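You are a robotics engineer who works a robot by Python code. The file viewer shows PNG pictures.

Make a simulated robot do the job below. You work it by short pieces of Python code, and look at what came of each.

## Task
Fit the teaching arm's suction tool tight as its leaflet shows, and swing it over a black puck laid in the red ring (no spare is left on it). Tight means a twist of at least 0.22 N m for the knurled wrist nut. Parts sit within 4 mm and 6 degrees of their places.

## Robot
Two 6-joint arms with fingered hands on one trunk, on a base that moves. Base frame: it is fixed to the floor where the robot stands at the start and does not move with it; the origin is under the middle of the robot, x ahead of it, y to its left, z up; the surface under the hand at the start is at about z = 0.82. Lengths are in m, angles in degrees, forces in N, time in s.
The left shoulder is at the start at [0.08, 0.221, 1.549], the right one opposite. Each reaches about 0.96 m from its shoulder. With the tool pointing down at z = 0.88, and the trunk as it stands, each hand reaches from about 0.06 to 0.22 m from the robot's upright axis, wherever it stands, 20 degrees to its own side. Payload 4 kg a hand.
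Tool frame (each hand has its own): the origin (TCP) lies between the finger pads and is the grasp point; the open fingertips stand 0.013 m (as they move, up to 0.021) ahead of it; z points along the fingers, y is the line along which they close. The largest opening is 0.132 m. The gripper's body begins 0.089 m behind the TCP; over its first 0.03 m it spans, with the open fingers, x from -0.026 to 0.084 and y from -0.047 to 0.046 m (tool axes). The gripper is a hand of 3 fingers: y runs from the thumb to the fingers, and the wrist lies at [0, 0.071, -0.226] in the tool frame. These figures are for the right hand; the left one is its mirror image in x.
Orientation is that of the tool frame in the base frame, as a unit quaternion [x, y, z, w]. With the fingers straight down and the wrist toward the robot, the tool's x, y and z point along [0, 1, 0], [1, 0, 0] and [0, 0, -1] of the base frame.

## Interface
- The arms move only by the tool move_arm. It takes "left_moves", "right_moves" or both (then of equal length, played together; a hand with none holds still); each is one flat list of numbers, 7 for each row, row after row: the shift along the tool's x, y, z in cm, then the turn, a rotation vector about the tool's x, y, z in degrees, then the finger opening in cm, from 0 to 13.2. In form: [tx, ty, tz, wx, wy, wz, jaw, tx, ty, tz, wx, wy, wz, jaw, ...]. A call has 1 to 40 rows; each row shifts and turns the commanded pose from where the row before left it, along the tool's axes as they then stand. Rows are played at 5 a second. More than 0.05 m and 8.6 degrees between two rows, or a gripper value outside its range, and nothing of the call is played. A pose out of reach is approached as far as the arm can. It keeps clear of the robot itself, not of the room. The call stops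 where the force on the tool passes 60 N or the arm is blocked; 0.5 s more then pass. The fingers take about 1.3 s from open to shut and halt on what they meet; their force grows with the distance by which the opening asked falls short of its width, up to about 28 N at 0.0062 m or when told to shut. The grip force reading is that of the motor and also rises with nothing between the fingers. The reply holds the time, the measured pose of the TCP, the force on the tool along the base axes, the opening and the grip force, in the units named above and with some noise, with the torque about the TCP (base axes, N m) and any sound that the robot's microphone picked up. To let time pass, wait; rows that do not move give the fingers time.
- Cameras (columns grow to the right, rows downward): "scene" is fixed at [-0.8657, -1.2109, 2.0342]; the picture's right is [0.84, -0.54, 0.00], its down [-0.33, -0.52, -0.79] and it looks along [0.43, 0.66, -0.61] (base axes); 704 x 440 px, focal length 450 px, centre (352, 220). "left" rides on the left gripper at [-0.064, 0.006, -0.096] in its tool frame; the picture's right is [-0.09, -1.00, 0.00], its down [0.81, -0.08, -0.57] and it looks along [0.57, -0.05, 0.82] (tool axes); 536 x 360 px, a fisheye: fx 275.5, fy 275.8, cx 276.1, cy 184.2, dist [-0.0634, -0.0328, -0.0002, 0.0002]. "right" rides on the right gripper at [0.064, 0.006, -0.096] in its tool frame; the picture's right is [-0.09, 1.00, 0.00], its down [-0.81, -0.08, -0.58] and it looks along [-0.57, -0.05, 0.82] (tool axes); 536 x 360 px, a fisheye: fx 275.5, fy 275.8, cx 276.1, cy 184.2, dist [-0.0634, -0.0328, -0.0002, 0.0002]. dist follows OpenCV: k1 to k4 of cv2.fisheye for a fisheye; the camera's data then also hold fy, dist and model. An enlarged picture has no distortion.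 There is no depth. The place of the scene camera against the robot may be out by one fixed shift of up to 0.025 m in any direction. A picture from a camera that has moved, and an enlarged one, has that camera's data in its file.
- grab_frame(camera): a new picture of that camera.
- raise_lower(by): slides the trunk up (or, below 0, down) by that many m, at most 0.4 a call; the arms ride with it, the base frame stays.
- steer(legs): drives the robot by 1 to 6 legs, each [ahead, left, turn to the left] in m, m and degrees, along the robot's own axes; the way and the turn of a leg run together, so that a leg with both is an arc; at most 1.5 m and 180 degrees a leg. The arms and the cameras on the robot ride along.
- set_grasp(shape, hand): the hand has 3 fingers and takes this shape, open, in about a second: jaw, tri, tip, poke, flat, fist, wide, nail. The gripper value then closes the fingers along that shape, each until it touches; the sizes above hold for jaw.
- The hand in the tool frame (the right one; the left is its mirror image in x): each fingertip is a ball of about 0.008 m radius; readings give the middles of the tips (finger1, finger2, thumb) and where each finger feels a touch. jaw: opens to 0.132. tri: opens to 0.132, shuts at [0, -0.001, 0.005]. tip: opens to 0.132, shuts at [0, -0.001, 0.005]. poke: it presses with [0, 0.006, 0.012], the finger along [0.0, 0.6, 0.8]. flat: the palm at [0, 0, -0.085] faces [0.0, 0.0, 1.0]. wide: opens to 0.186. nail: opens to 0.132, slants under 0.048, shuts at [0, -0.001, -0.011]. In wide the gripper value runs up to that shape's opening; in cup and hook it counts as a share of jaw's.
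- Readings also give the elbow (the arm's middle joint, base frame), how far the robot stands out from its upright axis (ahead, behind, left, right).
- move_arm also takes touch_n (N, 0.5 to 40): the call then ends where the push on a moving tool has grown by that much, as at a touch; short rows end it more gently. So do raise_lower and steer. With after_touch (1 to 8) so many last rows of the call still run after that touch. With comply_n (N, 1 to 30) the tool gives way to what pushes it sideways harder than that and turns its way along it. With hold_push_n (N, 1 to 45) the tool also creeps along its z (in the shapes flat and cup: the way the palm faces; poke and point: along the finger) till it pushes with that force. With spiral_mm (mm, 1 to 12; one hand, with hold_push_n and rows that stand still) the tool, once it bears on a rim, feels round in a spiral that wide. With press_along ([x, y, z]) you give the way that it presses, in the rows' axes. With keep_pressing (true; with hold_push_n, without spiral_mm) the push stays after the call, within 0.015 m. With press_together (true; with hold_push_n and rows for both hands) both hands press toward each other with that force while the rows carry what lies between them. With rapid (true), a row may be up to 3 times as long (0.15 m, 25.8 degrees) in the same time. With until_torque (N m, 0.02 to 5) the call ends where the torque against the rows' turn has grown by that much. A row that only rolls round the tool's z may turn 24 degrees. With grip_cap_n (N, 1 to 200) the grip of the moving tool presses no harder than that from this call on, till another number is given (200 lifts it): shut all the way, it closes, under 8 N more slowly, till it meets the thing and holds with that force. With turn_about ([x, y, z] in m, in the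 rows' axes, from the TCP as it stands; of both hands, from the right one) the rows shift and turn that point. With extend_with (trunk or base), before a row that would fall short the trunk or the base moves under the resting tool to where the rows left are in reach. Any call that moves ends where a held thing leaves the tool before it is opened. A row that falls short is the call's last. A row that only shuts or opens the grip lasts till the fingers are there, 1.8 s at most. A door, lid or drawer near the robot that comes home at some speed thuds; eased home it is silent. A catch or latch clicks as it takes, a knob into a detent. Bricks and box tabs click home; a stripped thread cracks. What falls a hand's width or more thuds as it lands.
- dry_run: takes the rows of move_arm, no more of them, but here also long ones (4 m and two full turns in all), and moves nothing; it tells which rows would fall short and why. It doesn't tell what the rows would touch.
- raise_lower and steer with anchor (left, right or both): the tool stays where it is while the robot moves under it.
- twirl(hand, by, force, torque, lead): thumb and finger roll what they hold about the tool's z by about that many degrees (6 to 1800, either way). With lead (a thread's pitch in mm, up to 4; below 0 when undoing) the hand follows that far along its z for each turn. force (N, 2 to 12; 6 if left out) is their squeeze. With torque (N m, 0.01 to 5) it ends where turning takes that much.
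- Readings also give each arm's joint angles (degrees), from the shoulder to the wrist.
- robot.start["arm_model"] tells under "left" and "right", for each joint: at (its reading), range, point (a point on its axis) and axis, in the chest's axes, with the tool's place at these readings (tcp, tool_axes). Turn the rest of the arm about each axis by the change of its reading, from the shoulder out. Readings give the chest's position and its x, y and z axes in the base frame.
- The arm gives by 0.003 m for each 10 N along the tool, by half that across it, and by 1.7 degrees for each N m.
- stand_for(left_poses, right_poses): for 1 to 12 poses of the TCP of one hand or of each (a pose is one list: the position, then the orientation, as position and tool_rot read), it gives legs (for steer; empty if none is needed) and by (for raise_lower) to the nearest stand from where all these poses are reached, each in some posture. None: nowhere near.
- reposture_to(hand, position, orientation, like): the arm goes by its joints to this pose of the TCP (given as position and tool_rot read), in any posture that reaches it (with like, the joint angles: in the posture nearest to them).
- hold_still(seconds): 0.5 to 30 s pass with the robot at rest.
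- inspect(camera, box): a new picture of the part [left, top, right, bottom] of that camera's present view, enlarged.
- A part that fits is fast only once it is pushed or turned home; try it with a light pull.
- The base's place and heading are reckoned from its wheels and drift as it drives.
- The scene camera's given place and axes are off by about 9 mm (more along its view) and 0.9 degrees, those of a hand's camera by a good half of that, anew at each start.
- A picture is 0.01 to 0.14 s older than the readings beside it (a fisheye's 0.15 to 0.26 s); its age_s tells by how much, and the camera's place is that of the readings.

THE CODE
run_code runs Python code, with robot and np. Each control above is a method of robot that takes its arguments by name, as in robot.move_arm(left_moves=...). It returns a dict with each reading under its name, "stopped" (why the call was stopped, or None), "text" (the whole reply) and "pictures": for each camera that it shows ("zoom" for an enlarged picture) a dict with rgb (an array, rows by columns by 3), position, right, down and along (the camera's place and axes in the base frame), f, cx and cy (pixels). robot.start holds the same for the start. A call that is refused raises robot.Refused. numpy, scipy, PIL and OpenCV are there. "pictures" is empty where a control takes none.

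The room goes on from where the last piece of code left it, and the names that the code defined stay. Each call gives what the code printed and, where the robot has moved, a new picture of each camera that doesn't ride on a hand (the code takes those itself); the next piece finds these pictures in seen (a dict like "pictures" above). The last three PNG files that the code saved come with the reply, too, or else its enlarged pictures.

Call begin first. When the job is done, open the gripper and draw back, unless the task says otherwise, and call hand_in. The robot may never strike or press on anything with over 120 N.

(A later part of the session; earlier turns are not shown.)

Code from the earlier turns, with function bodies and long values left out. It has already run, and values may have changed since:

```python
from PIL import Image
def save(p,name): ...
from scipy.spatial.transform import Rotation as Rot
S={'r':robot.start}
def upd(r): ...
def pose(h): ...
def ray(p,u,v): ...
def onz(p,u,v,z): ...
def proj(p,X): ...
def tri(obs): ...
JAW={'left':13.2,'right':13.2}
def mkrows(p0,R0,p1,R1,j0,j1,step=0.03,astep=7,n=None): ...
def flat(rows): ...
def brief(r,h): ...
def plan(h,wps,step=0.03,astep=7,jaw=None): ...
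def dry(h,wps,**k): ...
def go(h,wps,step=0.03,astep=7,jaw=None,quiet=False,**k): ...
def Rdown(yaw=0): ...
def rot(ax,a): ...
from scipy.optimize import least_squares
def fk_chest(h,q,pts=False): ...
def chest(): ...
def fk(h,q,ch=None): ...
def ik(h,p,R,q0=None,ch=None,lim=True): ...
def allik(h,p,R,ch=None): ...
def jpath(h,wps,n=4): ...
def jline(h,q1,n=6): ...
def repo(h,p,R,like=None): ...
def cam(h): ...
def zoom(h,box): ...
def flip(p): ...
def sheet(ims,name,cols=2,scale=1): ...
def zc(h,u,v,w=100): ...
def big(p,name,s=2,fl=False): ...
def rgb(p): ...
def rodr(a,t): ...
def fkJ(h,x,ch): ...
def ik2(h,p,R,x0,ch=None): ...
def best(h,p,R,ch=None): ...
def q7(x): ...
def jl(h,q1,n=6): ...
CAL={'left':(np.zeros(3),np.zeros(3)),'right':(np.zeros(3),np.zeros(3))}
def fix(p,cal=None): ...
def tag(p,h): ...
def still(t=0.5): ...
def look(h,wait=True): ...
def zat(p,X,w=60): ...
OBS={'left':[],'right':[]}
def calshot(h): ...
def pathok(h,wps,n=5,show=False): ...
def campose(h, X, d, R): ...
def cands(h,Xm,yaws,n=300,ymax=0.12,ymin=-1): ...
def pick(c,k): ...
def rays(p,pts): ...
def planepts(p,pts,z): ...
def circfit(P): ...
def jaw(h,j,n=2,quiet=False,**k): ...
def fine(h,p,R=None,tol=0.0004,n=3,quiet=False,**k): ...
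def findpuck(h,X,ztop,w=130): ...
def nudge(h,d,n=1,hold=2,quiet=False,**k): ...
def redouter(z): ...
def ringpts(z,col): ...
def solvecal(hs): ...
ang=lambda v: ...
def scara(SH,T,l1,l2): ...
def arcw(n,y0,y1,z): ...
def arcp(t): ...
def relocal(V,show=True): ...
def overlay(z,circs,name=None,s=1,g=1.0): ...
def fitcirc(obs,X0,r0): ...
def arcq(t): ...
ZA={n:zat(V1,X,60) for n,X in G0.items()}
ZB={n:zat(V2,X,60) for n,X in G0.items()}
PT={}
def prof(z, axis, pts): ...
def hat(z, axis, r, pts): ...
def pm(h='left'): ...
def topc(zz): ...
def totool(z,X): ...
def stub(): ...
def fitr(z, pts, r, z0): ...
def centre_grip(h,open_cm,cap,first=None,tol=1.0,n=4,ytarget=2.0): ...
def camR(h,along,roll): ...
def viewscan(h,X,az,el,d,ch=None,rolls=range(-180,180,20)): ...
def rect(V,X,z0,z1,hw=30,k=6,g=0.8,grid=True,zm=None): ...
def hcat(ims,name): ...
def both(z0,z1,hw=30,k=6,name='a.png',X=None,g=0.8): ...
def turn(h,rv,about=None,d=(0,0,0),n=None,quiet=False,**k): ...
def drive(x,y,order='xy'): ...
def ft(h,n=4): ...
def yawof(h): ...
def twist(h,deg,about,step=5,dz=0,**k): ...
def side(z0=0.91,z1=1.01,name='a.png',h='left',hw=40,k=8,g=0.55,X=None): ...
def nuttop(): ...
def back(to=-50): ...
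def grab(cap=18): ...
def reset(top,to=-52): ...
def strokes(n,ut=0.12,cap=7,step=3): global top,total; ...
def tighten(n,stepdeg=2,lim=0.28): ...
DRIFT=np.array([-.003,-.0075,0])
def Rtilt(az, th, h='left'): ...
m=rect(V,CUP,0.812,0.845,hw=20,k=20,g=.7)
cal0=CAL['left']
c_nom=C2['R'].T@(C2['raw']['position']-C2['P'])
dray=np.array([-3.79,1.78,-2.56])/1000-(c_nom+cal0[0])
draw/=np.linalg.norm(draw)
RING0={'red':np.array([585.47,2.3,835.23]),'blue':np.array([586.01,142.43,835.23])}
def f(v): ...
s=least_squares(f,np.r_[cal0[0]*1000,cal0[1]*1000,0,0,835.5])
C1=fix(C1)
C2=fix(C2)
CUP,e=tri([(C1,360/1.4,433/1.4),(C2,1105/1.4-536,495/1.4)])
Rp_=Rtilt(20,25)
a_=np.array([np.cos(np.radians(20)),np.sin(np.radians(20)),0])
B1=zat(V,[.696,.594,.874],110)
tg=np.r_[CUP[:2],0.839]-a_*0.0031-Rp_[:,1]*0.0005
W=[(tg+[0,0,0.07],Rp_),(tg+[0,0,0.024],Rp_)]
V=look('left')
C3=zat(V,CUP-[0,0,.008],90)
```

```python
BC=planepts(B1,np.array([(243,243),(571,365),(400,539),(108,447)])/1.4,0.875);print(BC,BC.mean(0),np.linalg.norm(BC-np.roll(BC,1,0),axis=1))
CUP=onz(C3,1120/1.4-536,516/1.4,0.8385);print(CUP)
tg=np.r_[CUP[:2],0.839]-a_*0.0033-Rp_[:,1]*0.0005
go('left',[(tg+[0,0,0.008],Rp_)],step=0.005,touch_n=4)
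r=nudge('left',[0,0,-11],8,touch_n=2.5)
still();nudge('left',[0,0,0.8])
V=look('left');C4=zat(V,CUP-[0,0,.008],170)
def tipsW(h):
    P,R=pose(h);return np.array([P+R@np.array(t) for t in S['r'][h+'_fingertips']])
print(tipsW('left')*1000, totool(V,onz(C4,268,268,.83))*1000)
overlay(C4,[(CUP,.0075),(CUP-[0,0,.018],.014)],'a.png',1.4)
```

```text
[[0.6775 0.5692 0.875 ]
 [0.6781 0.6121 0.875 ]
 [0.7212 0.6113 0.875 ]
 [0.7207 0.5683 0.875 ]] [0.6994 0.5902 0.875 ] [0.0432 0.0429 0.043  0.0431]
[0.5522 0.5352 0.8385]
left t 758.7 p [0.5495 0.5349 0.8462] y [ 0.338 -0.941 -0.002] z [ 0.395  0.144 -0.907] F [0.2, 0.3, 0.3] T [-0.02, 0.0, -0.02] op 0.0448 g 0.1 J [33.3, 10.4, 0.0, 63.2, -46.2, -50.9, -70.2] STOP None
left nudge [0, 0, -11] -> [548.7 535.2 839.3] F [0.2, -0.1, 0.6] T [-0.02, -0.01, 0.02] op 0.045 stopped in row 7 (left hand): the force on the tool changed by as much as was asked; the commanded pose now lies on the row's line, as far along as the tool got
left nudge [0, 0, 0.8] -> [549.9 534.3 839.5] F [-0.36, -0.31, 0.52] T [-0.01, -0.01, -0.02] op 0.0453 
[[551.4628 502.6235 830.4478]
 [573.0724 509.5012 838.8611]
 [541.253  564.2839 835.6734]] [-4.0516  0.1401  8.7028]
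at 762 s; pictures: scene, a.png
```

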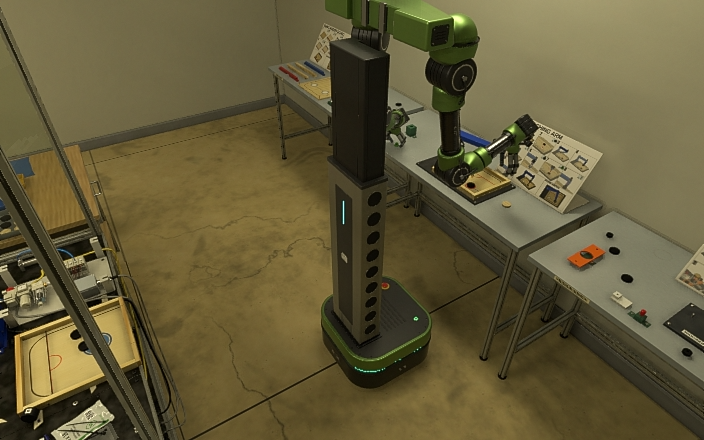

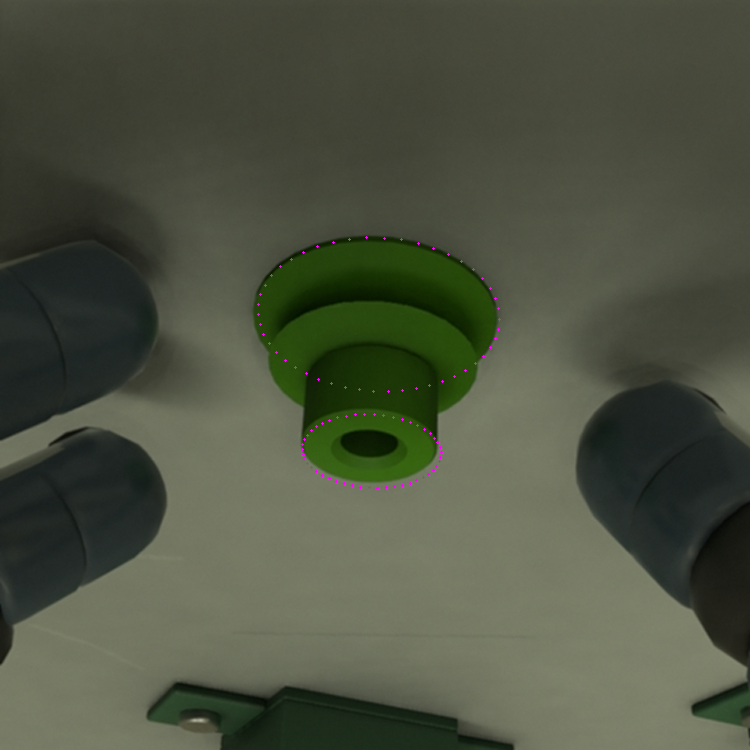

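```python
r=jaw('left',0,3,grip_cap_n=7);r=still();print(r['left_fingertips'],r.get('left_touch'),r['left_grip_force'],r['left_mean force']);print(tipsW('left')*1000)
V=look('left');C4=zat(V,CUP-[0,0,.008],130)
overlay(C4,[(CUP,.0075),(CUP-[0,0,.018],.014)],'a.png',1.4)
```

```text
left jaw 0 op 0.0079 g 8.1 tips [[-0.0121, 0.0148, 0.0053], [0.0124, 0.0085, 0.005], [-0.0003, -0.012, 0.0045]] F [-0.3, -0.5, 2.3] None
[[-0.0121, 0.0148, 0.0053], [0.0124, 0.0085, 0.005], [-0.0003, -0.012, 0.0045]] [[-0.008, 0.0114, 0.013], [0.0055, 0.0048, 0.006], [-0.0012, -0.0065, 0.0051]] 6.8 [-0.66, 0.17, 2.7]
[[545.3495 518.7199 833.1987]
 [564.0369 532.0988 843.773 ]
 [546.0788 547.445  838.8954]]
at 766 s; pictures: scene, a.png
```

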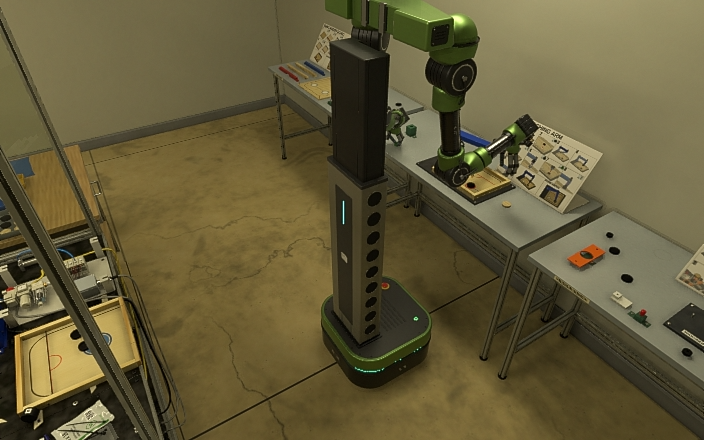

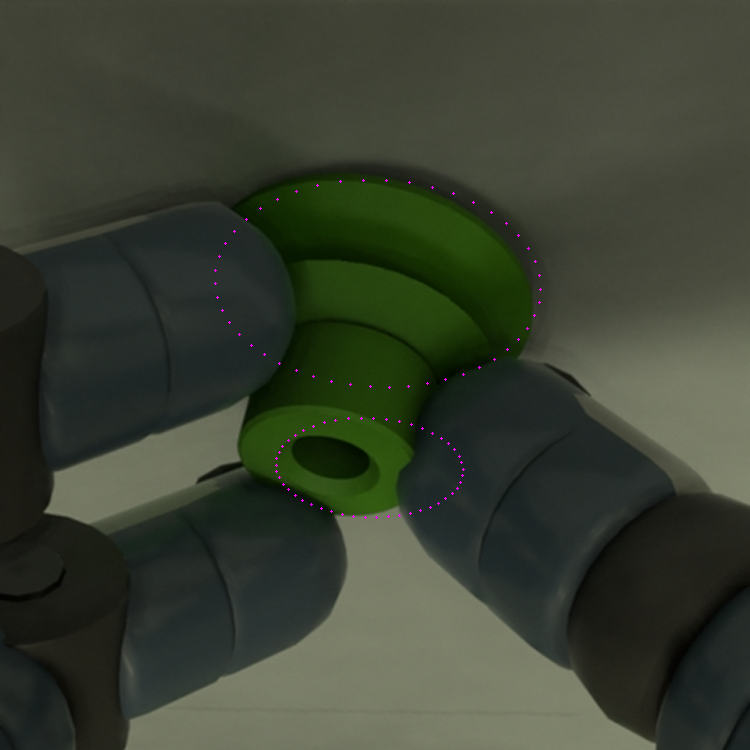

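```python
jaw('left',1.6);jaw('left',3.6)
Rp_=Rtilt(20,6)
P,R=pose('left')
go('left',[(P+[0,0,0.025],None),(np.r_[CUP[:2],0.865],Rp_)],step=0.01)
V=look('left');C4=zat(V,CUP-[0,0,.008],90)
overlay(C4,[(CUP,.0075),(CUP-[0,0,.018],.014)],'a.png',1.4)
```

```text
left jaw 1.6 op 0.017 g 0.1 tips [[-0.0119, 0.0158, 0.0047], [0.012, 0.0163, 0.0047], [-0.0007, -0.0175, 0.0047]] F [0.0, 0.3, -0.8] None
left jaw 3.6 op 0.0366 g 0.1 tips [[-0.0118, 0.0257, 0.0055], [0.0114, 0.0262, 0.0047], [-0.0003, -0.027, 0.004]] F [-0.6, -0.6, -0.8] None
left t 770.2 p [0.5524 0.5344 0.8663] y [ 0.339 -0.941 -0.   ] z [ 0.097  0.035 -0.995] F [-0.3, -0.6, 1.2] T [0.03, -0.02, -0.03] op 0.0369 g 0.2 J [31.4, 21.3, 0.0, 54.7, -41.7, -68.1, -84.8] STOP None
at 771 s; pictures: scene, a.png
```

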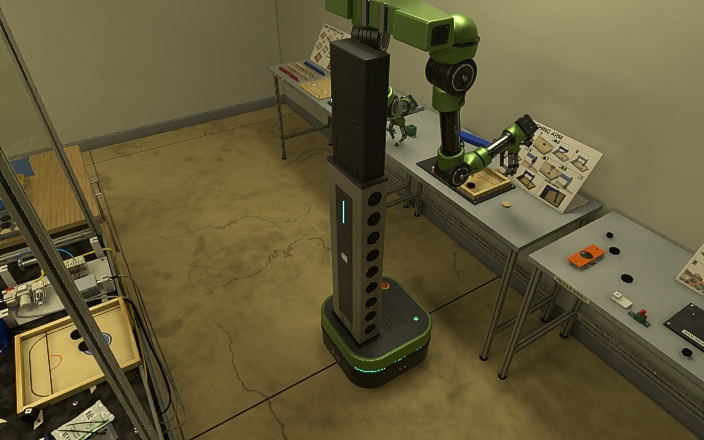

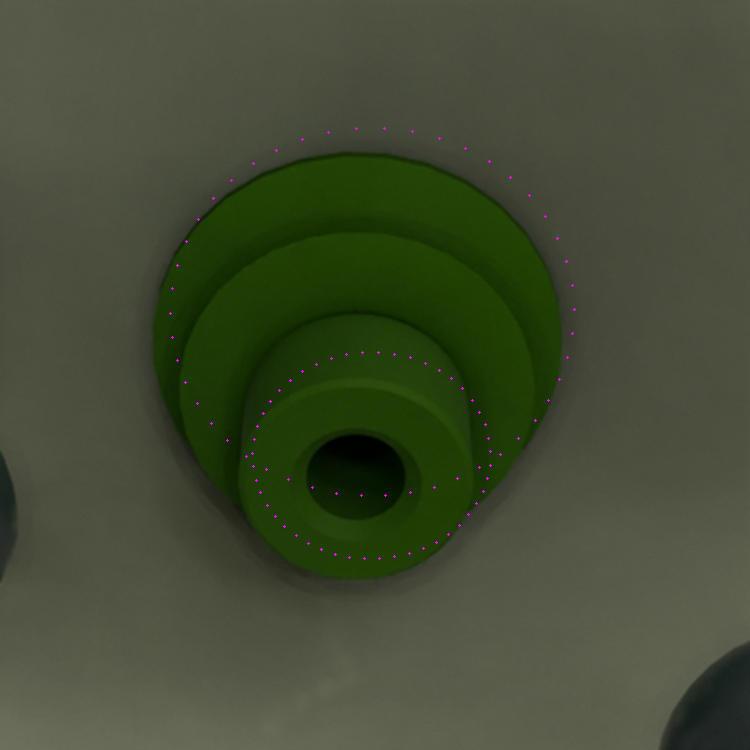

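```python
CUP=onz(C4,356/1.4,483/1.4,0.8385);print(CUP)
tg=np.r_[CUP[:2],0.8408]-a_*0.0006-Rp_[:,1]*0.0025
go('left',[(tg,Rp_)],step=0.005,touch_n=3)
V=look('left');C4=zat(V,CUP-[0,0,.008],130);
m=rgb(C4).astype(float)
overlay(C4,[(CUP,.0075),(CUP-[0,0,.018],.014)],'a.png',1.4);print(tg,V['P'],totool(V,CUP)*1000)
```

```text
[0.5542 0.5351 0.8385]
left t 772.9 p [0.5521 0.5381 0.8414] y [ 0.339 -0.941 -0.   ] z [ 0.097  0.035 -0.995] F [-0.4, -0.6, -0.3] T [-0.01, -0.01, 0.0] op 0.0369 g 0.0 J [31.7, 23.9, 0.0, 46.2, -43.5, -63.5, -80.6] STOP None
[0.5528 0.5373 0.8408] [0.552  0.5378 0.8413] [0.8409 3.2724 2.902 ]
at 773 s; pictures: scene, a.png
```

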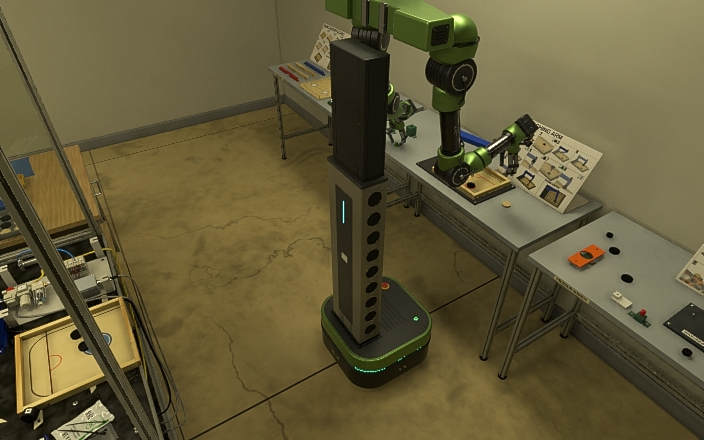

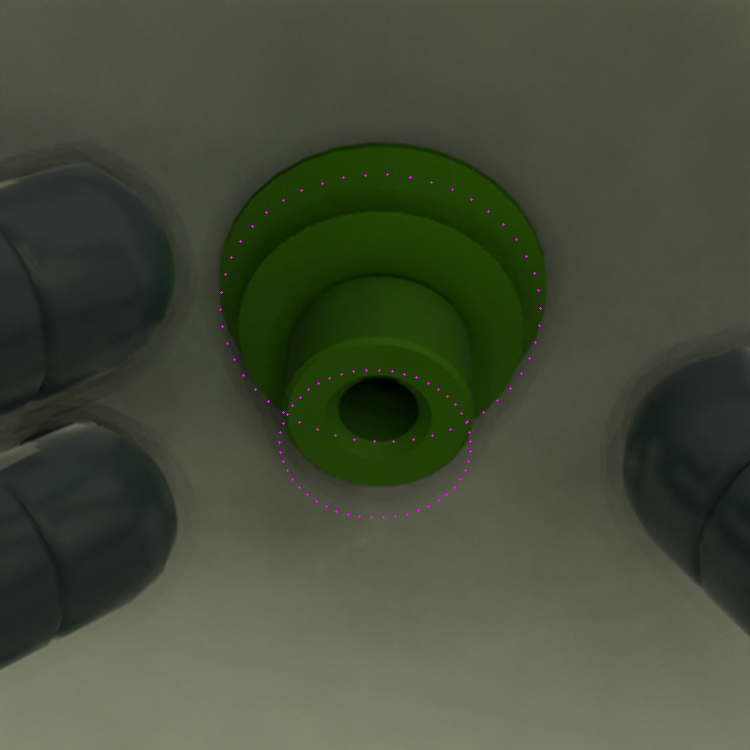

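```python
CUPC={'top':(7.45,17.6),'bel':(12.0,6.7),'lip':(14.2,0.3),'neckb':(7.5,8.8),'hole':(3.15,17.0),'cham':(4.15,18.0)}
def fitrev(obs,model,X0,tilt=True,sig=None):
    # obs: list of (picture, circle name, points); model: name -> (r,h) mm; returns origin, axis
    t=np.linspace(0,2*np.pi,720)
    def f(v):
        A=Rot.from_rotvec(np.radians([v[3],v[4],0])).as_matrix();o=[]
        for z_,n,pts in obs:
            r_,h_=model[n];C=(v[:3]+A[:,2]*h_+r_*(np.outer(np.cos(t),A[:,0])+np.outer(np.sin(t),A[:,1])))/1000;uv=proj(z_,C);sc=np.linalg.norm(C[0]-z_['position'])/z_['f']*1000
            for q in np.asarray(pts,float):
                i=np.argmin(((uv-q)**2).sum(1));tg_=uv[(i+1)%719]-uv[i-1 if i else 718];tg_/=np.linalg.norm(tg_);o.append((tg_[0]*(q-uv[i])[1]-tg_[1]*(q-uv[i])[0])*sc)
        return np.r_[o,v[3:]*(0.003 if tilt else 10)]
    s=least_squares(f,np.r_[np.array(X0)*1000,0,0]);A=Rot.from_rotvec(np.radians([s.x[3],s.x[4],0])).as_matrix()
    print('fit',s.x[:3].round(2),'axis lean x,y deg',np.degrees(A[:2,2]).round(1),'rms',np.std(s.fun).round(3));return s.x[:3]/1000,A
k_=1.4
O,A=fitrev([(C4,'lip',np.array([(219,285),(380,143),(546,285),(270,185),(495,185)])/k_),(C4,'bel',np.array([(239,330),(381,211),(524,330),(290,243),(475,243)])/k_),(C4,'top',np.array([(286,412),(380,337),(474,412),(380,486)])/k_)],CUPC,CUP-[0,0,.018],tilt=False)
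c=totool(C4,O+[0,0,.0153])*1000;print(c)
P,R=pose('left');nudge('left',R@np.array([c[0],c[1]-2.5,c[2]-5.0]))
r=jaw('left',0,3,grip_cap_n=7);r=still();print(r['left_fingertips'],r.get('left_touch'),r['left_grip_force'],r['left_mean force'])
V=look('left');C4=zat(V,CUP-[0,0,.008],130)
overlay(C4,[],'a.png',1.4)
```

```text
fit [552.54 534.61 819.04] axis lean x,y deg [-0.  0.] rms 0.159
[-1.2938  3.186   6.8661]
left nudge [-0.7964 -1.0161 -1.99  ] -> [551.9 536.9 838.8] F [-0.19, 0.17, 0.11] T [-0.02, -0.02, 0.05] op 0.0369 
left jaw 0 op 0.0096 g 4.4 tips [[-0.0121, 0.012, 0.0049], [0.0115, 0.0089, 0.0056], [0.0003, -0.0151, 0.0043]] F [0.3, 0.8, 2.3] None
[[-0.0121, 0.012, 0.0049], [0.0116, 0.0087, 0.0035], [-0.0001, -0.0152, 0.0024]] [[-0.0068, 0.0095, 0.014], [0.0074, 0.0081, 0.0134], [-0.0007, -0.0088, 0.0059]] 5.0 [-0.19, 0.02, 1.35]
at 777 s; pictures: scene, a.png
```

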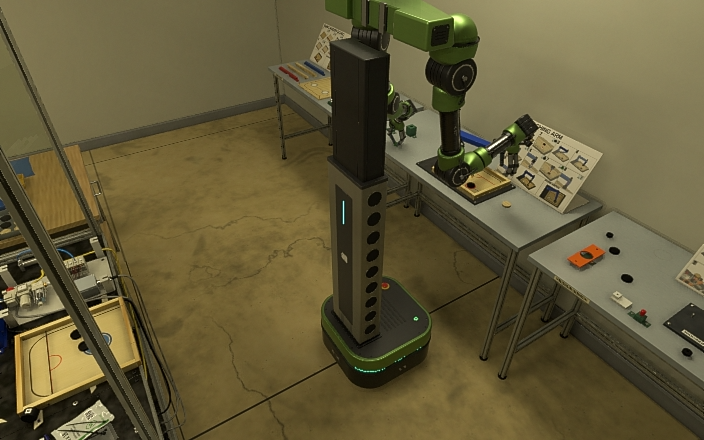

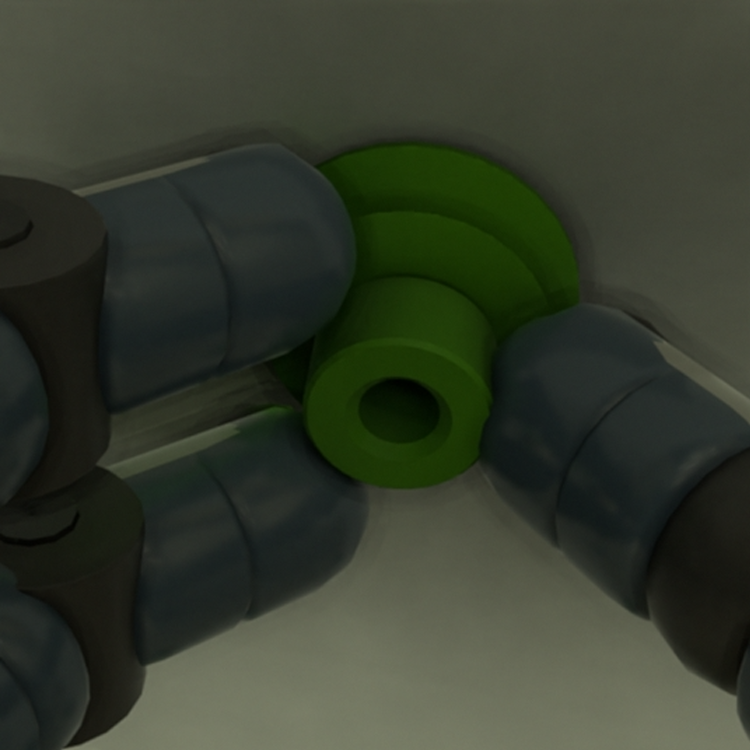

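```python
jaw('left',2.4)
P,R=pose('left');nudge('left',R@np.array([0,-1.2,-2.2]))
r=jaw('left',0,3,grip_cap_n=7);r=still();print(r['left_fingertips'],r.get('left_touch'),r['left_grip_force'],r['left_mean force'])
V=look('left');C4=zat(V,CUP-[0,0,.008],130)
overlay(C4,[],'a.png',1.4)
```

```text
left jaw 2.4 op 0.0245 g 0.0 tips [[-0.0122, 0.0196, 0.0046], [0.0122, 0.0194, 0.0059], [-0.0005, -0.0222, 0.0037]] F [0.9, 0.4, -0.4] None
left nudge [-0.6189  1.0523  2.1885] -> [551.4 537.  840.6] F [0.45, 0.01, -0.17] T [0.01, -0.01, 0.02] op 0.0245 
left jaw 0 op 0.0079 g 6.8 tips [[-0.0119, 0.013, 0.006], [0.0123, 0.0088, 0.0055], [0.0002, -0.0112, 0.0023]] F [0.4, -0.4, 2.6] None
[[-0.0126, 0.012, 0.0064], [0.0123, 0.0088, 0.0055], [0.0002, -0.0112, 0.0023]] [[-0.0065, 0.0107, 0.0147], [0.0059, 0.0062, 0.0089], [0.0006, -0.0059, 0.0048]] 6.7 [-0.15, -0.65, 2.71]
at 782 s; pictures: scene, a.png
```

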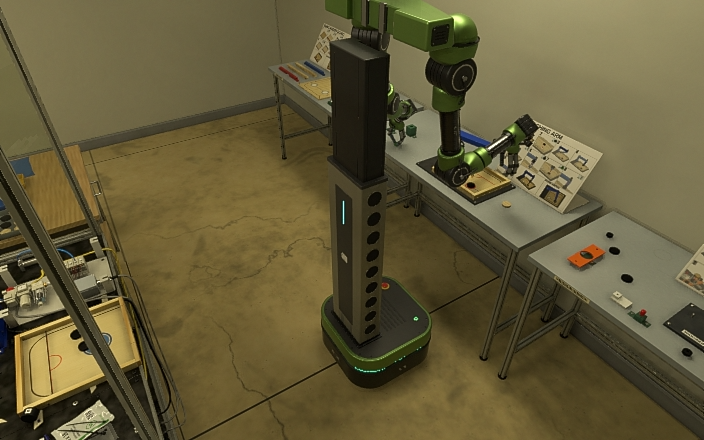

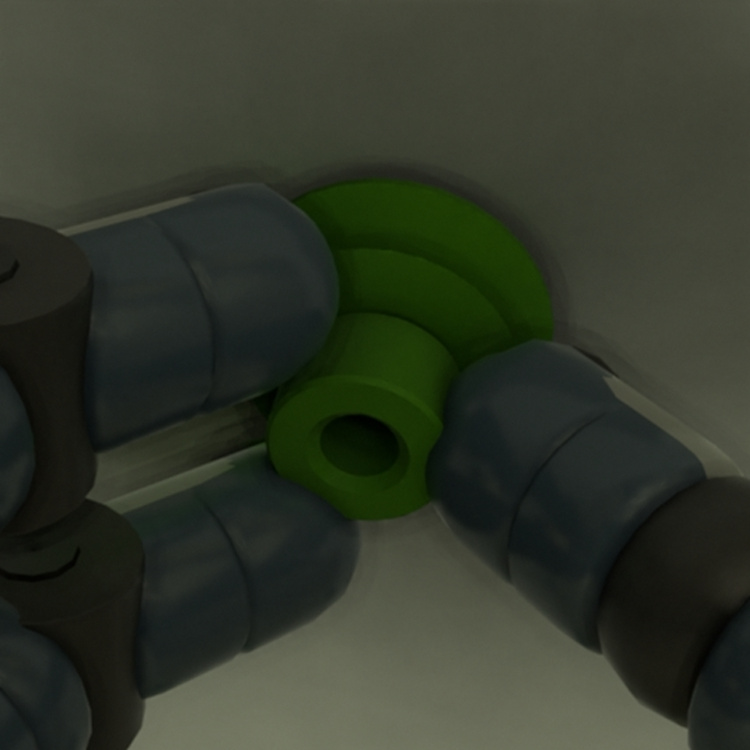

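```python
jaw('left',1.6);jaw('left',4.2)
Rp_=Rtilt(20,0)
print(pathok('left',[(np.r_[CUP[:2],0.834],Rp_)],show=True))
P,R=pose('left');turn('left',Rot.from_matrix(Rp_@R.T).as_rotvec(degrees=True),P+R@[0,0,.005],R@[0,0.5,0])
r=nudge('left',[0,0,-9],6,touch_n=2.5);still();nudge('left',[0,0,0.7])
r=jaw('left',0,3,grip_cap_n=8);r=still();print(r['left_fingertips'],r.get('left_touch'),r['left_grip_force'],r['left_mean force'],circfit(np.array(r['left_fingertips'])*1000))
V=look('left');C4=zat(V,CUP-[0,0,.008],130)
overlay(C4,[],'a.png',1.4)
```

```text
left jaw 1.6 op 0.0157 g 0.1 tips [[-0.0116, 0.0169, 0.0058], [0.0115, 0.0167, 0.0048], [0.0005, -0.0152, 0.0046]] F [-0.1, -0.7, 0.4] None
left jaw 4.2 op 0.0417 g 0.0 tips [[-0.0122, 0.0294, 0.0048], [0.0116, 0.0288, 0.0055], [-0.0001, -0.0294, 0.0043]] F [-0.2, 0.2, 0.1] None
[0.554 0.535 0.834] [ 31.  34.  28. -46. -63. -77.] 2.7 2.7 wrist [0.58 0.47 1.06] elb [0.33 0.33 1.26]
2.7244078534196206
left turn -> [550.9 537.1 840.8] F [-0.12, 0.3, -0.26] 
left nudge [0, 0, -9] -> [551.1 537.7 834.9] F [0.5, -0.2, 0.7] T [-0.01, 0.01, 0.03] op 0.0422 stopped in row 7 (left hand): the force on the tool changed by as much as was asked; the commanded pose now lies on the row's line, as far along as the tool got
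left nudge [0, 0, 0.7] -> [550.5 534.7 836.9] F [0.05, 0.28, -0.04] T [0.01, 0.01, 0.02] op 0.0422 
left jaw 0 op 0.0148 g 4.9 tips [[-0.0117, 0.0134, 0.0045], [0.0114, 0.0133, 0.0053], [-0.0002, -0.017, 0.0031]] F [-0.7, -0.3, 1.6] None
[[-0.0117, 0.0134, 0.0045], [0.0119, 0.0129, 0.0043], [-0.0002, -0.017, 0.0031]] [[-0.0082, 0.0095, 0.0115], [0.0071, 0.0105, 0.0112], [-0.0002, -0.0111, 0.0087]] 5.0 [0.08, -0.5, 1.41] (array([-0.1704,  0.3864]), np.float64(17.38638088586598), np.float64(2.347660152395175e-14))
at 791 s; pictures: scene, a.png
```

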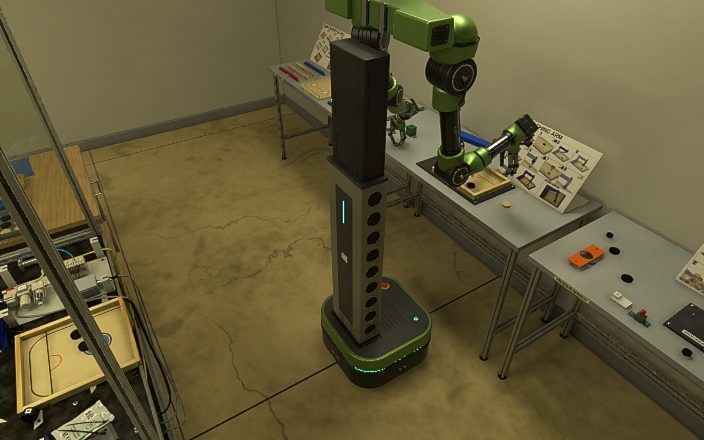

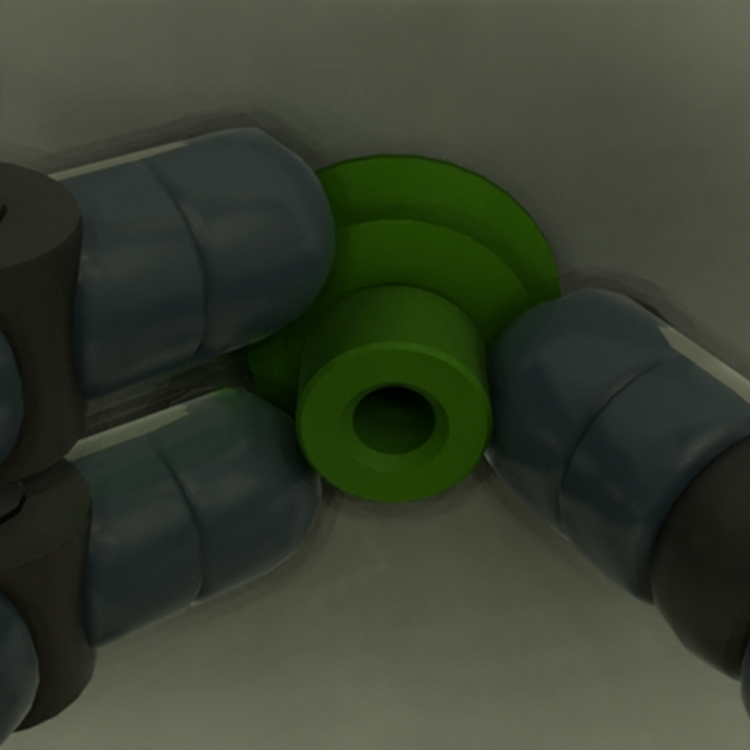

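```python
jaw('left',3.6)
r=upd(robot.move_arm(left_moves=[0,0,0,0,0,0,3.6]*6,hold_push_n=2));print(r['left_position'],r['left_mean force'],r.get('left_touch'))
JAW['left']=0
r=upd(robot.move_arm(left_moves=[0,0,0,0,0,0,0]*5,hold_push_n=2,grip_cap_n=7));print(r['left_position'],r['left_mean force'])
r=still();print(r['left_position'],r['left_fingertips'],r.get('left_touch'),r['left_grip_force'],r['left_mean force'],circfit(np.array(r['left_fingertips'])*1000))
V=look('left');C4=zat(V,CUP-[0,0,.008],130)
overlay(C4,[],'a.png',1.4)
```

```text
left jaw 3.6 op 0.0354 g 0.0 tips [[-0.0121, 0.0258, 0.0048], [0.0119, 0.0255, 0.0052], [0.0002, -0.0279, 0.0037]] F [0.1, 0.1, -0.4] None
[0.5505, 0.5352, 0.8355] [-0.3, -0.18, 1.66] [None, None, [-0.0013, -0.0298, 0.0154]]
[0.5501, 0.535, 0.8355] [-0.48, 0.28, 2.11]
[0.55, 0.5351, 0.8355] [[-0.0117, 0.0157, 0.0049], [0.0112, 0.0153, 0.005], [-0.0001, -0.0162, 0.0035]] [[-0.0086, 0.0106, 0.0092], [0.0081, 0.011, 0.009], [0.0008, -0.0115, 0.0084]] 5.0 [0.08, -0.04, 1.56] (array([-0.4908,  1.717 ]), np.float64(17.921260031166913), np.float64(3.552713678800501e-15))
at 797 s; pictures: scene, a.png
```

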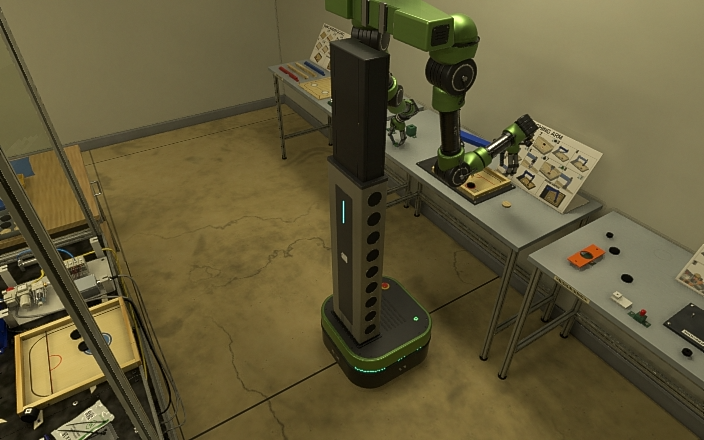

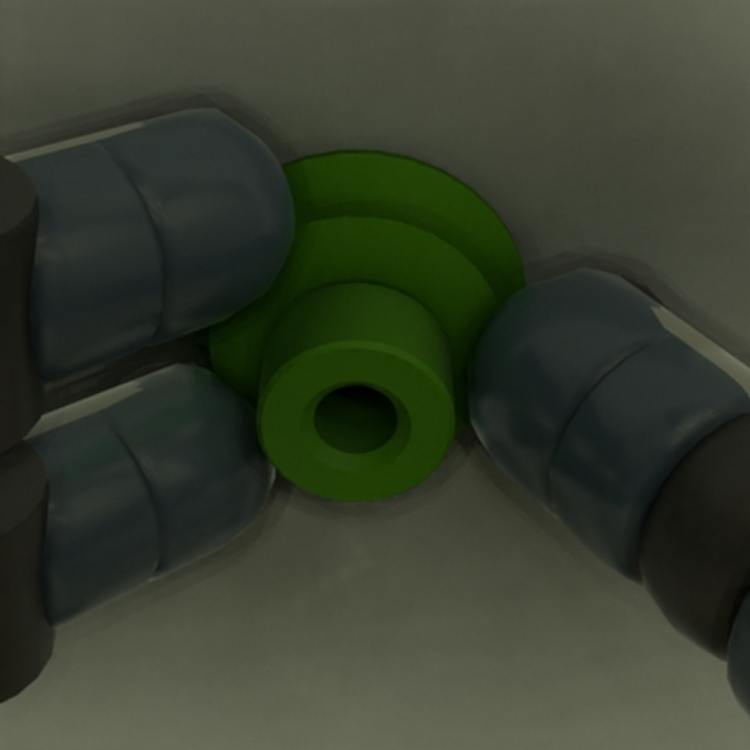

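```python
r=nudge('left',[0,0,5],3,3);print(r['left_fingertips'],r.get('left_touch'),r['left_grip_force'])
V=look('left');C4=zat(V,V['P']+V['R']@[0,0,.006],130)
overlay(C4,[],'a.png',1.4)
save(zoom('scene',[378,118,422,156]),'b.png')
```

```text
left nudge [0, 0, 5] -> [551.9 535.7 841.1] F [0.15, -0.01, 1.03] T [-0.03, -0.02, 0.01] op 0.0122 
[[-0.0121, 0.0132, 0.0049], [0.012, 0.013, 0.0046], [-0.0006, -0.0126, 0.0026]] [[-0.0071, 0.012, 0.0134], [0.007, 0.011, 0.0138], [0.0, -0.0068, 0.0062]] 6.9
at 799 s; pictures: scene, a.png, b.png
```

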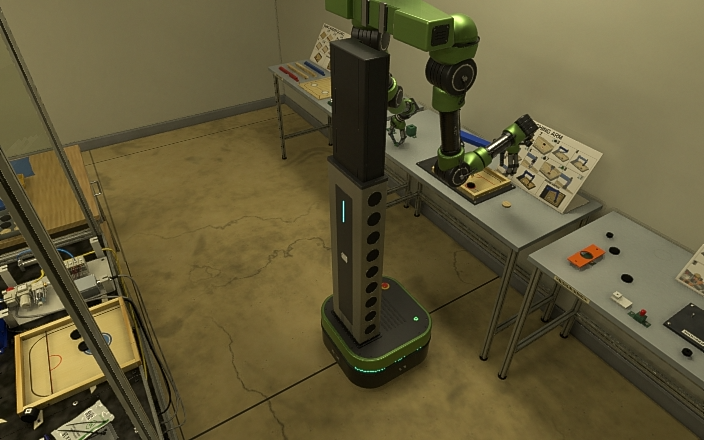

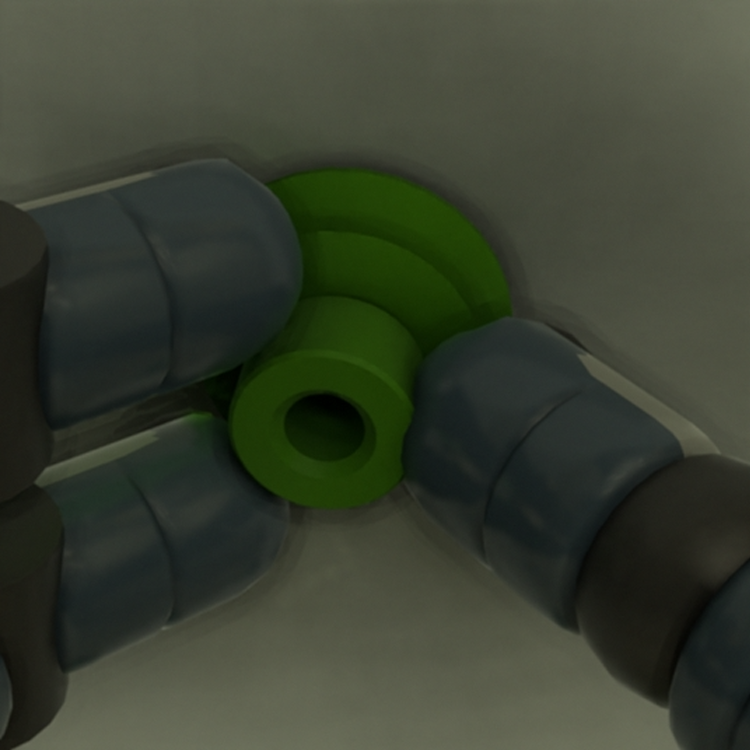

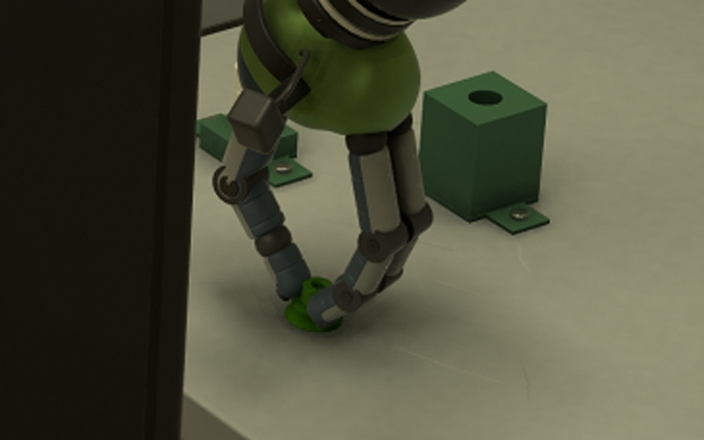

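```python
jaw('left',1.8);jaw('left',4.2)
P,R=pose('left')
go('left',[(P+[0,0,0.05],None),([0.48,0.40,0.98],Rtilt(20,10))],step=0.02)
W=[([0.46,-0.36,1.08],Rdown(-135))];print(pathok('right',W,show=True));go('right',W)
drive(0.12,0.2,'yx')
r=upd(robot.raise_lower(by=-0.03));print(r['chest position'])
upd(robot.set_grasp(shape='nail',hand='left'));JAW['left']=13.2;jaw('left',4.2)
FIL=PT['filter']+DRIFT
Rp_=Rtilt(-10,0)
W=[([FIL[0]-0.02,FIL[1]-.02,0.92],Rp_),(np.r_[FIL[:2],0.865],Rp_),(np.r_[CUP[:2],0.90],Rp_),(np.r_[CUP[:2],0.818],Rp_)];print(pathok('left',W,show=True))
go('left',W[:1]);V=look('left');big(V,'b.png');F1=zat(V,FIL,70)
go('left',[(np.r_[CUP[:2],0.86],Rp_)],step=0.02);V=look('left');C5=zat(V,CUP,110)
sheet([rgb(F1),rgb(C5)],'a.png',2,1.4)
```

```text
left jaw 1.8 op 0.0175 g 0.1 tips [[-0.0119, 0.0168, 0.0057], [0.0117, 0.0175, 0.0053], [-0.0001, -0.0179, 0.0049]] F [-0.2, 0.2, -0.9] None
left jaw 4.2 op 0.0411 g 0.0 tips [[-0.0121, 0.0294, 0.0047], [0.0123, 0.0289, 0.0061], [-0.0004, -0.0306, 0.0039]] F [0.0, -0.2, 0.1] None
left t 803.9 p [0.4802 0.3994 0.9792] y [ 0.34  -0.94   0.001] z [ 0.168  0.06  -0.984] F [0.9, 0.6, 0.4] T [-0.02, -0.01, 0.03] op 0.0411 g 0.1 J [18.8, -3.8, 0.0, 105.6, -40.4, -92.6, -89.1] STOP None
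[ 0.46 -0.36  1.08] [  30.   -1.  121.   40. -104.  119.] 10.9 10.9 wrist [ 0.41 -0.41  1.31] elb [ 0.14 -0.25  1.17]
10.862960505366487
right t 806.0 p [ 0.4587 -0.3612  1.0819] y [-0.706 -0.708 -0.001] z [ 0.002 -0.001 -1.   ] F [0.1, -0.2, 0.1] T [0.0, 0.0, 0.01] op 0.0614 g 0.0 J [30.5, -1.8, 0.0, 121.5, 40.3, -104.3, 119.0] STOP None
[0.1211, 0.1931, -1.1] None [0.5367, -0.1566, 1.0815] [0.559, 0.6025, 0.9808]
[0.1223, 0.1969, 1.5193]
left jaw 4.2 op 0.0416 g 0.0 tips [[-0.0125, 0.0288, -0.0109], [0.0117, 0.0297, -0.0104], [0.0001, -0.03, -0.0121]] F [-0.8, 0.7, -0.1] None
[0.605 0.675 0.92 ] [  27.    8.   87.  -33.  -72. -122.] 43.0 27.1 wrist [0.59 0.6  1.15] elb [0.28 0.45 1.15]
[0.625 0.695 0.865] [  28.   13.   71.  -35.  -62. -116.] 45.6 27.1 wrist [0.61 0.62 1.09] elb [0.31 0.47 1.16]
[0.554 0.535 0.9  ] [  10.   -6.   99.  -38.  -81. -106.] 33.9 27.1 wrist [0.54 0.47 1.13] elb [0.2  0.42 1.14]
[0.554 0.535 0.818] [ 10.  -4.  83. -40. -70. -97.] 44.8 27.1 wrist [0.54 0.47 1.04] elb [0.22 0.42 1.14]
27.076611198824466
left t 815.9 p [0.6026 0.6728 0.9215] y [-0.171 -0.985 -0.004] z [ 0.002  0.004 -1.   ] F [0.5, -0.1, -0.7] T [0.0, 0.02, -0.01] op 0.0416 g 0.1 J [27.3, 6.7, 0.0, 89.2, -33.1, -72.5, -122.4] STOP None
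left t 818.5 p [0.5553 0.5382 0.8597] y [-0.171 -0.985  0.   ] z [ 0. -0. -1.] F [0.2, 0.1, 0.2] T [0.0, 0.0, -0.01] op 0.0415 g 0.0 J [10.2, -5.8, 0.0, 92.7, -38.9, -75.8, -102.7] STOP None
at 819 s; pictures: scene, b.png, a.png
```

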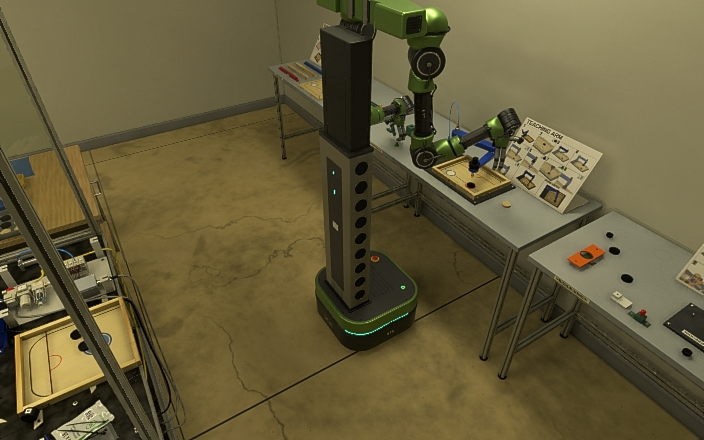

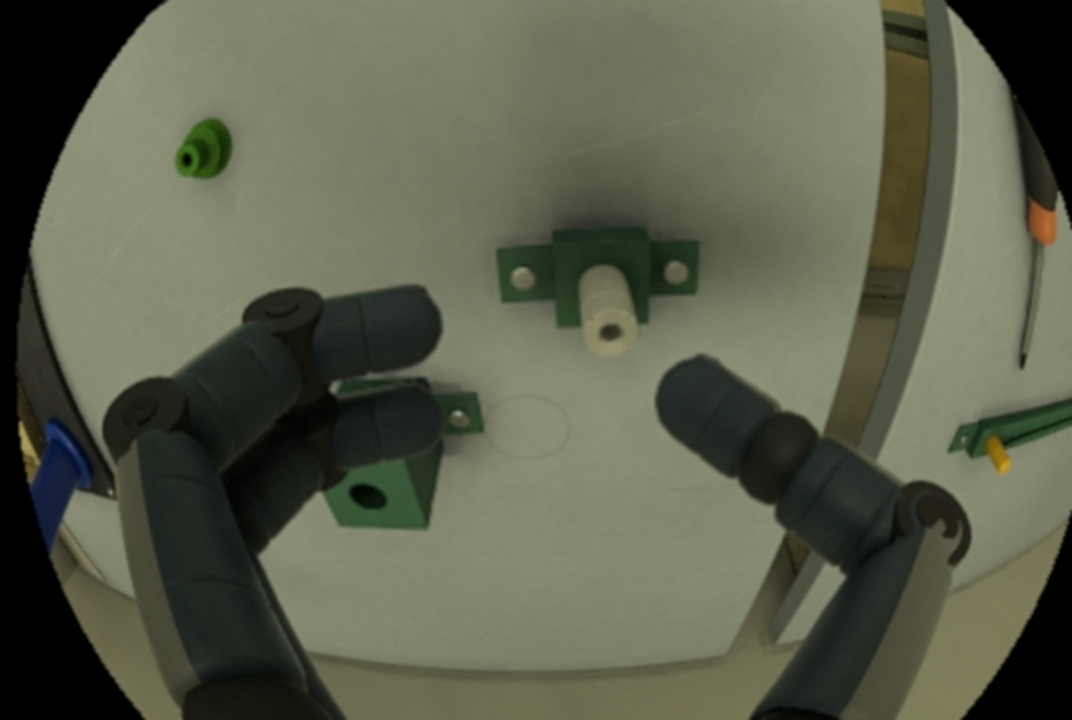

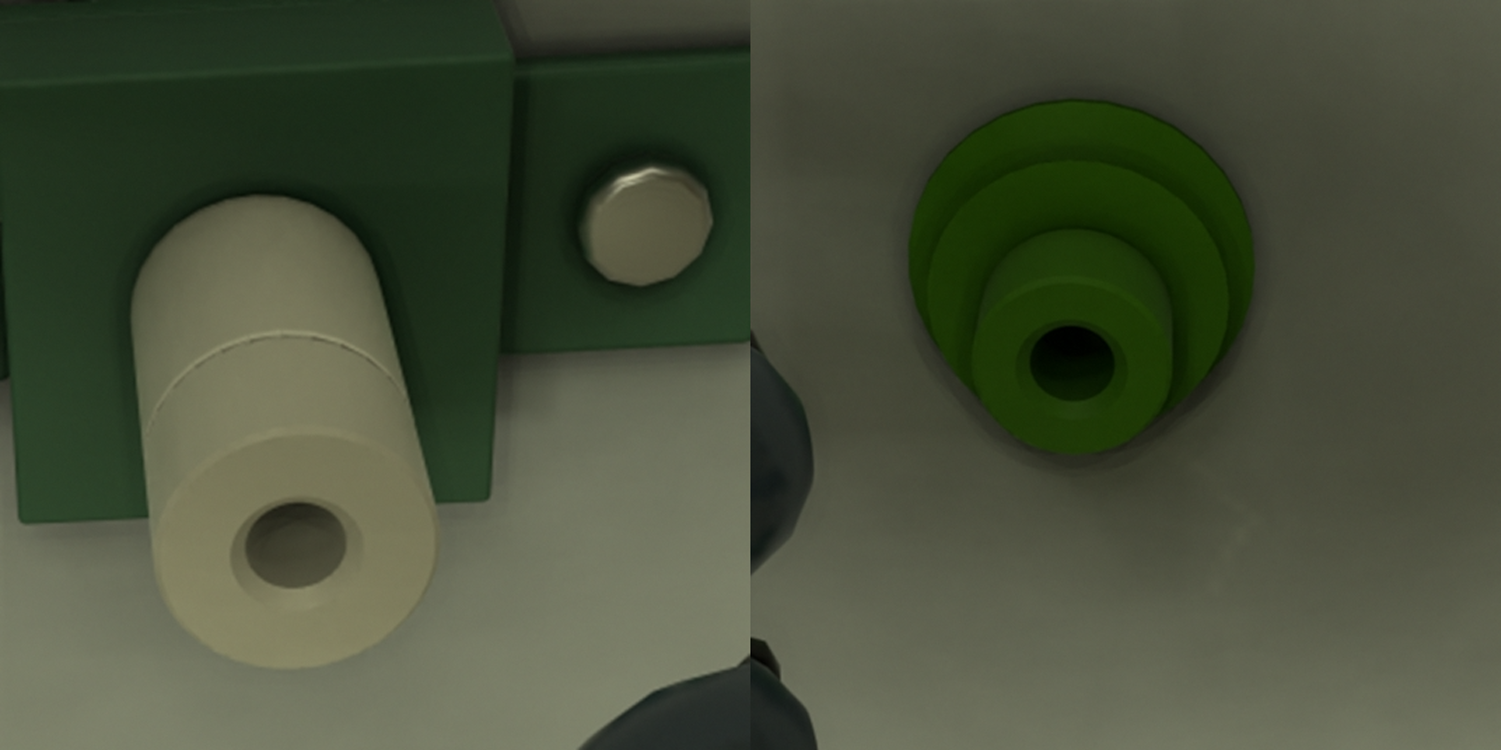

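```python
FIL=onz(F1,296/1.4,553/1.4,0.8665);CUP=onz(C5,1072/1.4-536,369/1.4,0.838);print(FIL,CUP)
tg=np.r_[CUP[:2],0.826]-Rp_[:,1]*0.001
go('left',[(tg,Rp_)],step=0.006,touch_n=3)
r=nudge('left',[0,0,-12],8,touch_n=2.5)
r=upd(robot.move_arm(left_moves=[0,0,0,0,0,0,4.2]*5,hold_push_n=3));print(r['left_position'],r['left_mean force'],r.get('left_touch'))
V=look('left');C4=zat(V,CUP-[0,0,.008],170);m1=overlay(C4,[(CUP,.0075)])
JAW['left']=0
r=upd(robot.move_arm(left_moves=[0,0,0,0,0,0,0]*5,hold_push_n=3,grip_cap_n=5));print(r['left_position'],r['left_mean force'])
r=still();print(r['left_position'],r['left_fingertips'],r.get('left_touch'),r['left_grip_force'],r['left_mean force'],circfit(np.array(r['left_fingertips'])*1000))
V=look('left');C4=zat(V,CUP-[0,0,.008],170)
sheet([m1,rgb(C4)],'a.png',2,1.4)
```

```text
[0.6358 0.6904 0.8665] [0.5523 0.531  0.838 ]
left t 820.9 p [0.5512 0.5292 0.8275] y [-0.171 -0.985  0.002] z [-0.002 -0.002 -1.   ] F [0.0, 0.2, -0.5] T [-0.01, 0.01, -0.03] op 0.0415 g 0.0 J [9.0, -5.4, 0.0, 86.7, -40.0, -72.2, -98.0] STOP None
left nudge [0, 0, -12] -> [550.7 532.6 819. ] F [-0.2, 0.0, 0.5] T [0.05, 0.0, -0.02] op 0.0415 stopped in row 7 (left hand): the force on the tool changed by as much as was asked; the commanded pose now lies on the row's line, as far along as the tool got
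[0.5504, 0.5323, 0.8188] [0.42, -0.11, 2.6] [None, None, [0.0008, -0.0295, -0.0012]]
[0.5517, 0.5304, 0.8185] [-0.83, -0.25, 2.4]
[0.5517, 0.5305, 0.8186] [[-0.0113, 0.0174, -0.0101], [0.0124, 0.0179, -0.0102], [0.0, -0.0174, -0.0113]] [[-0.0074, 0.0119, -0.0028], [0.0073, 0.0119, -0.0021], [-0.0004, -0.0123, -0.0095]] 4.4 [-1.01, -0.96, 1.99] (array([0.8776, 2.1196]), np.float64(19.539329478525048), np.float64(0.0))
at 828 s; pictures: scene, a.png
```

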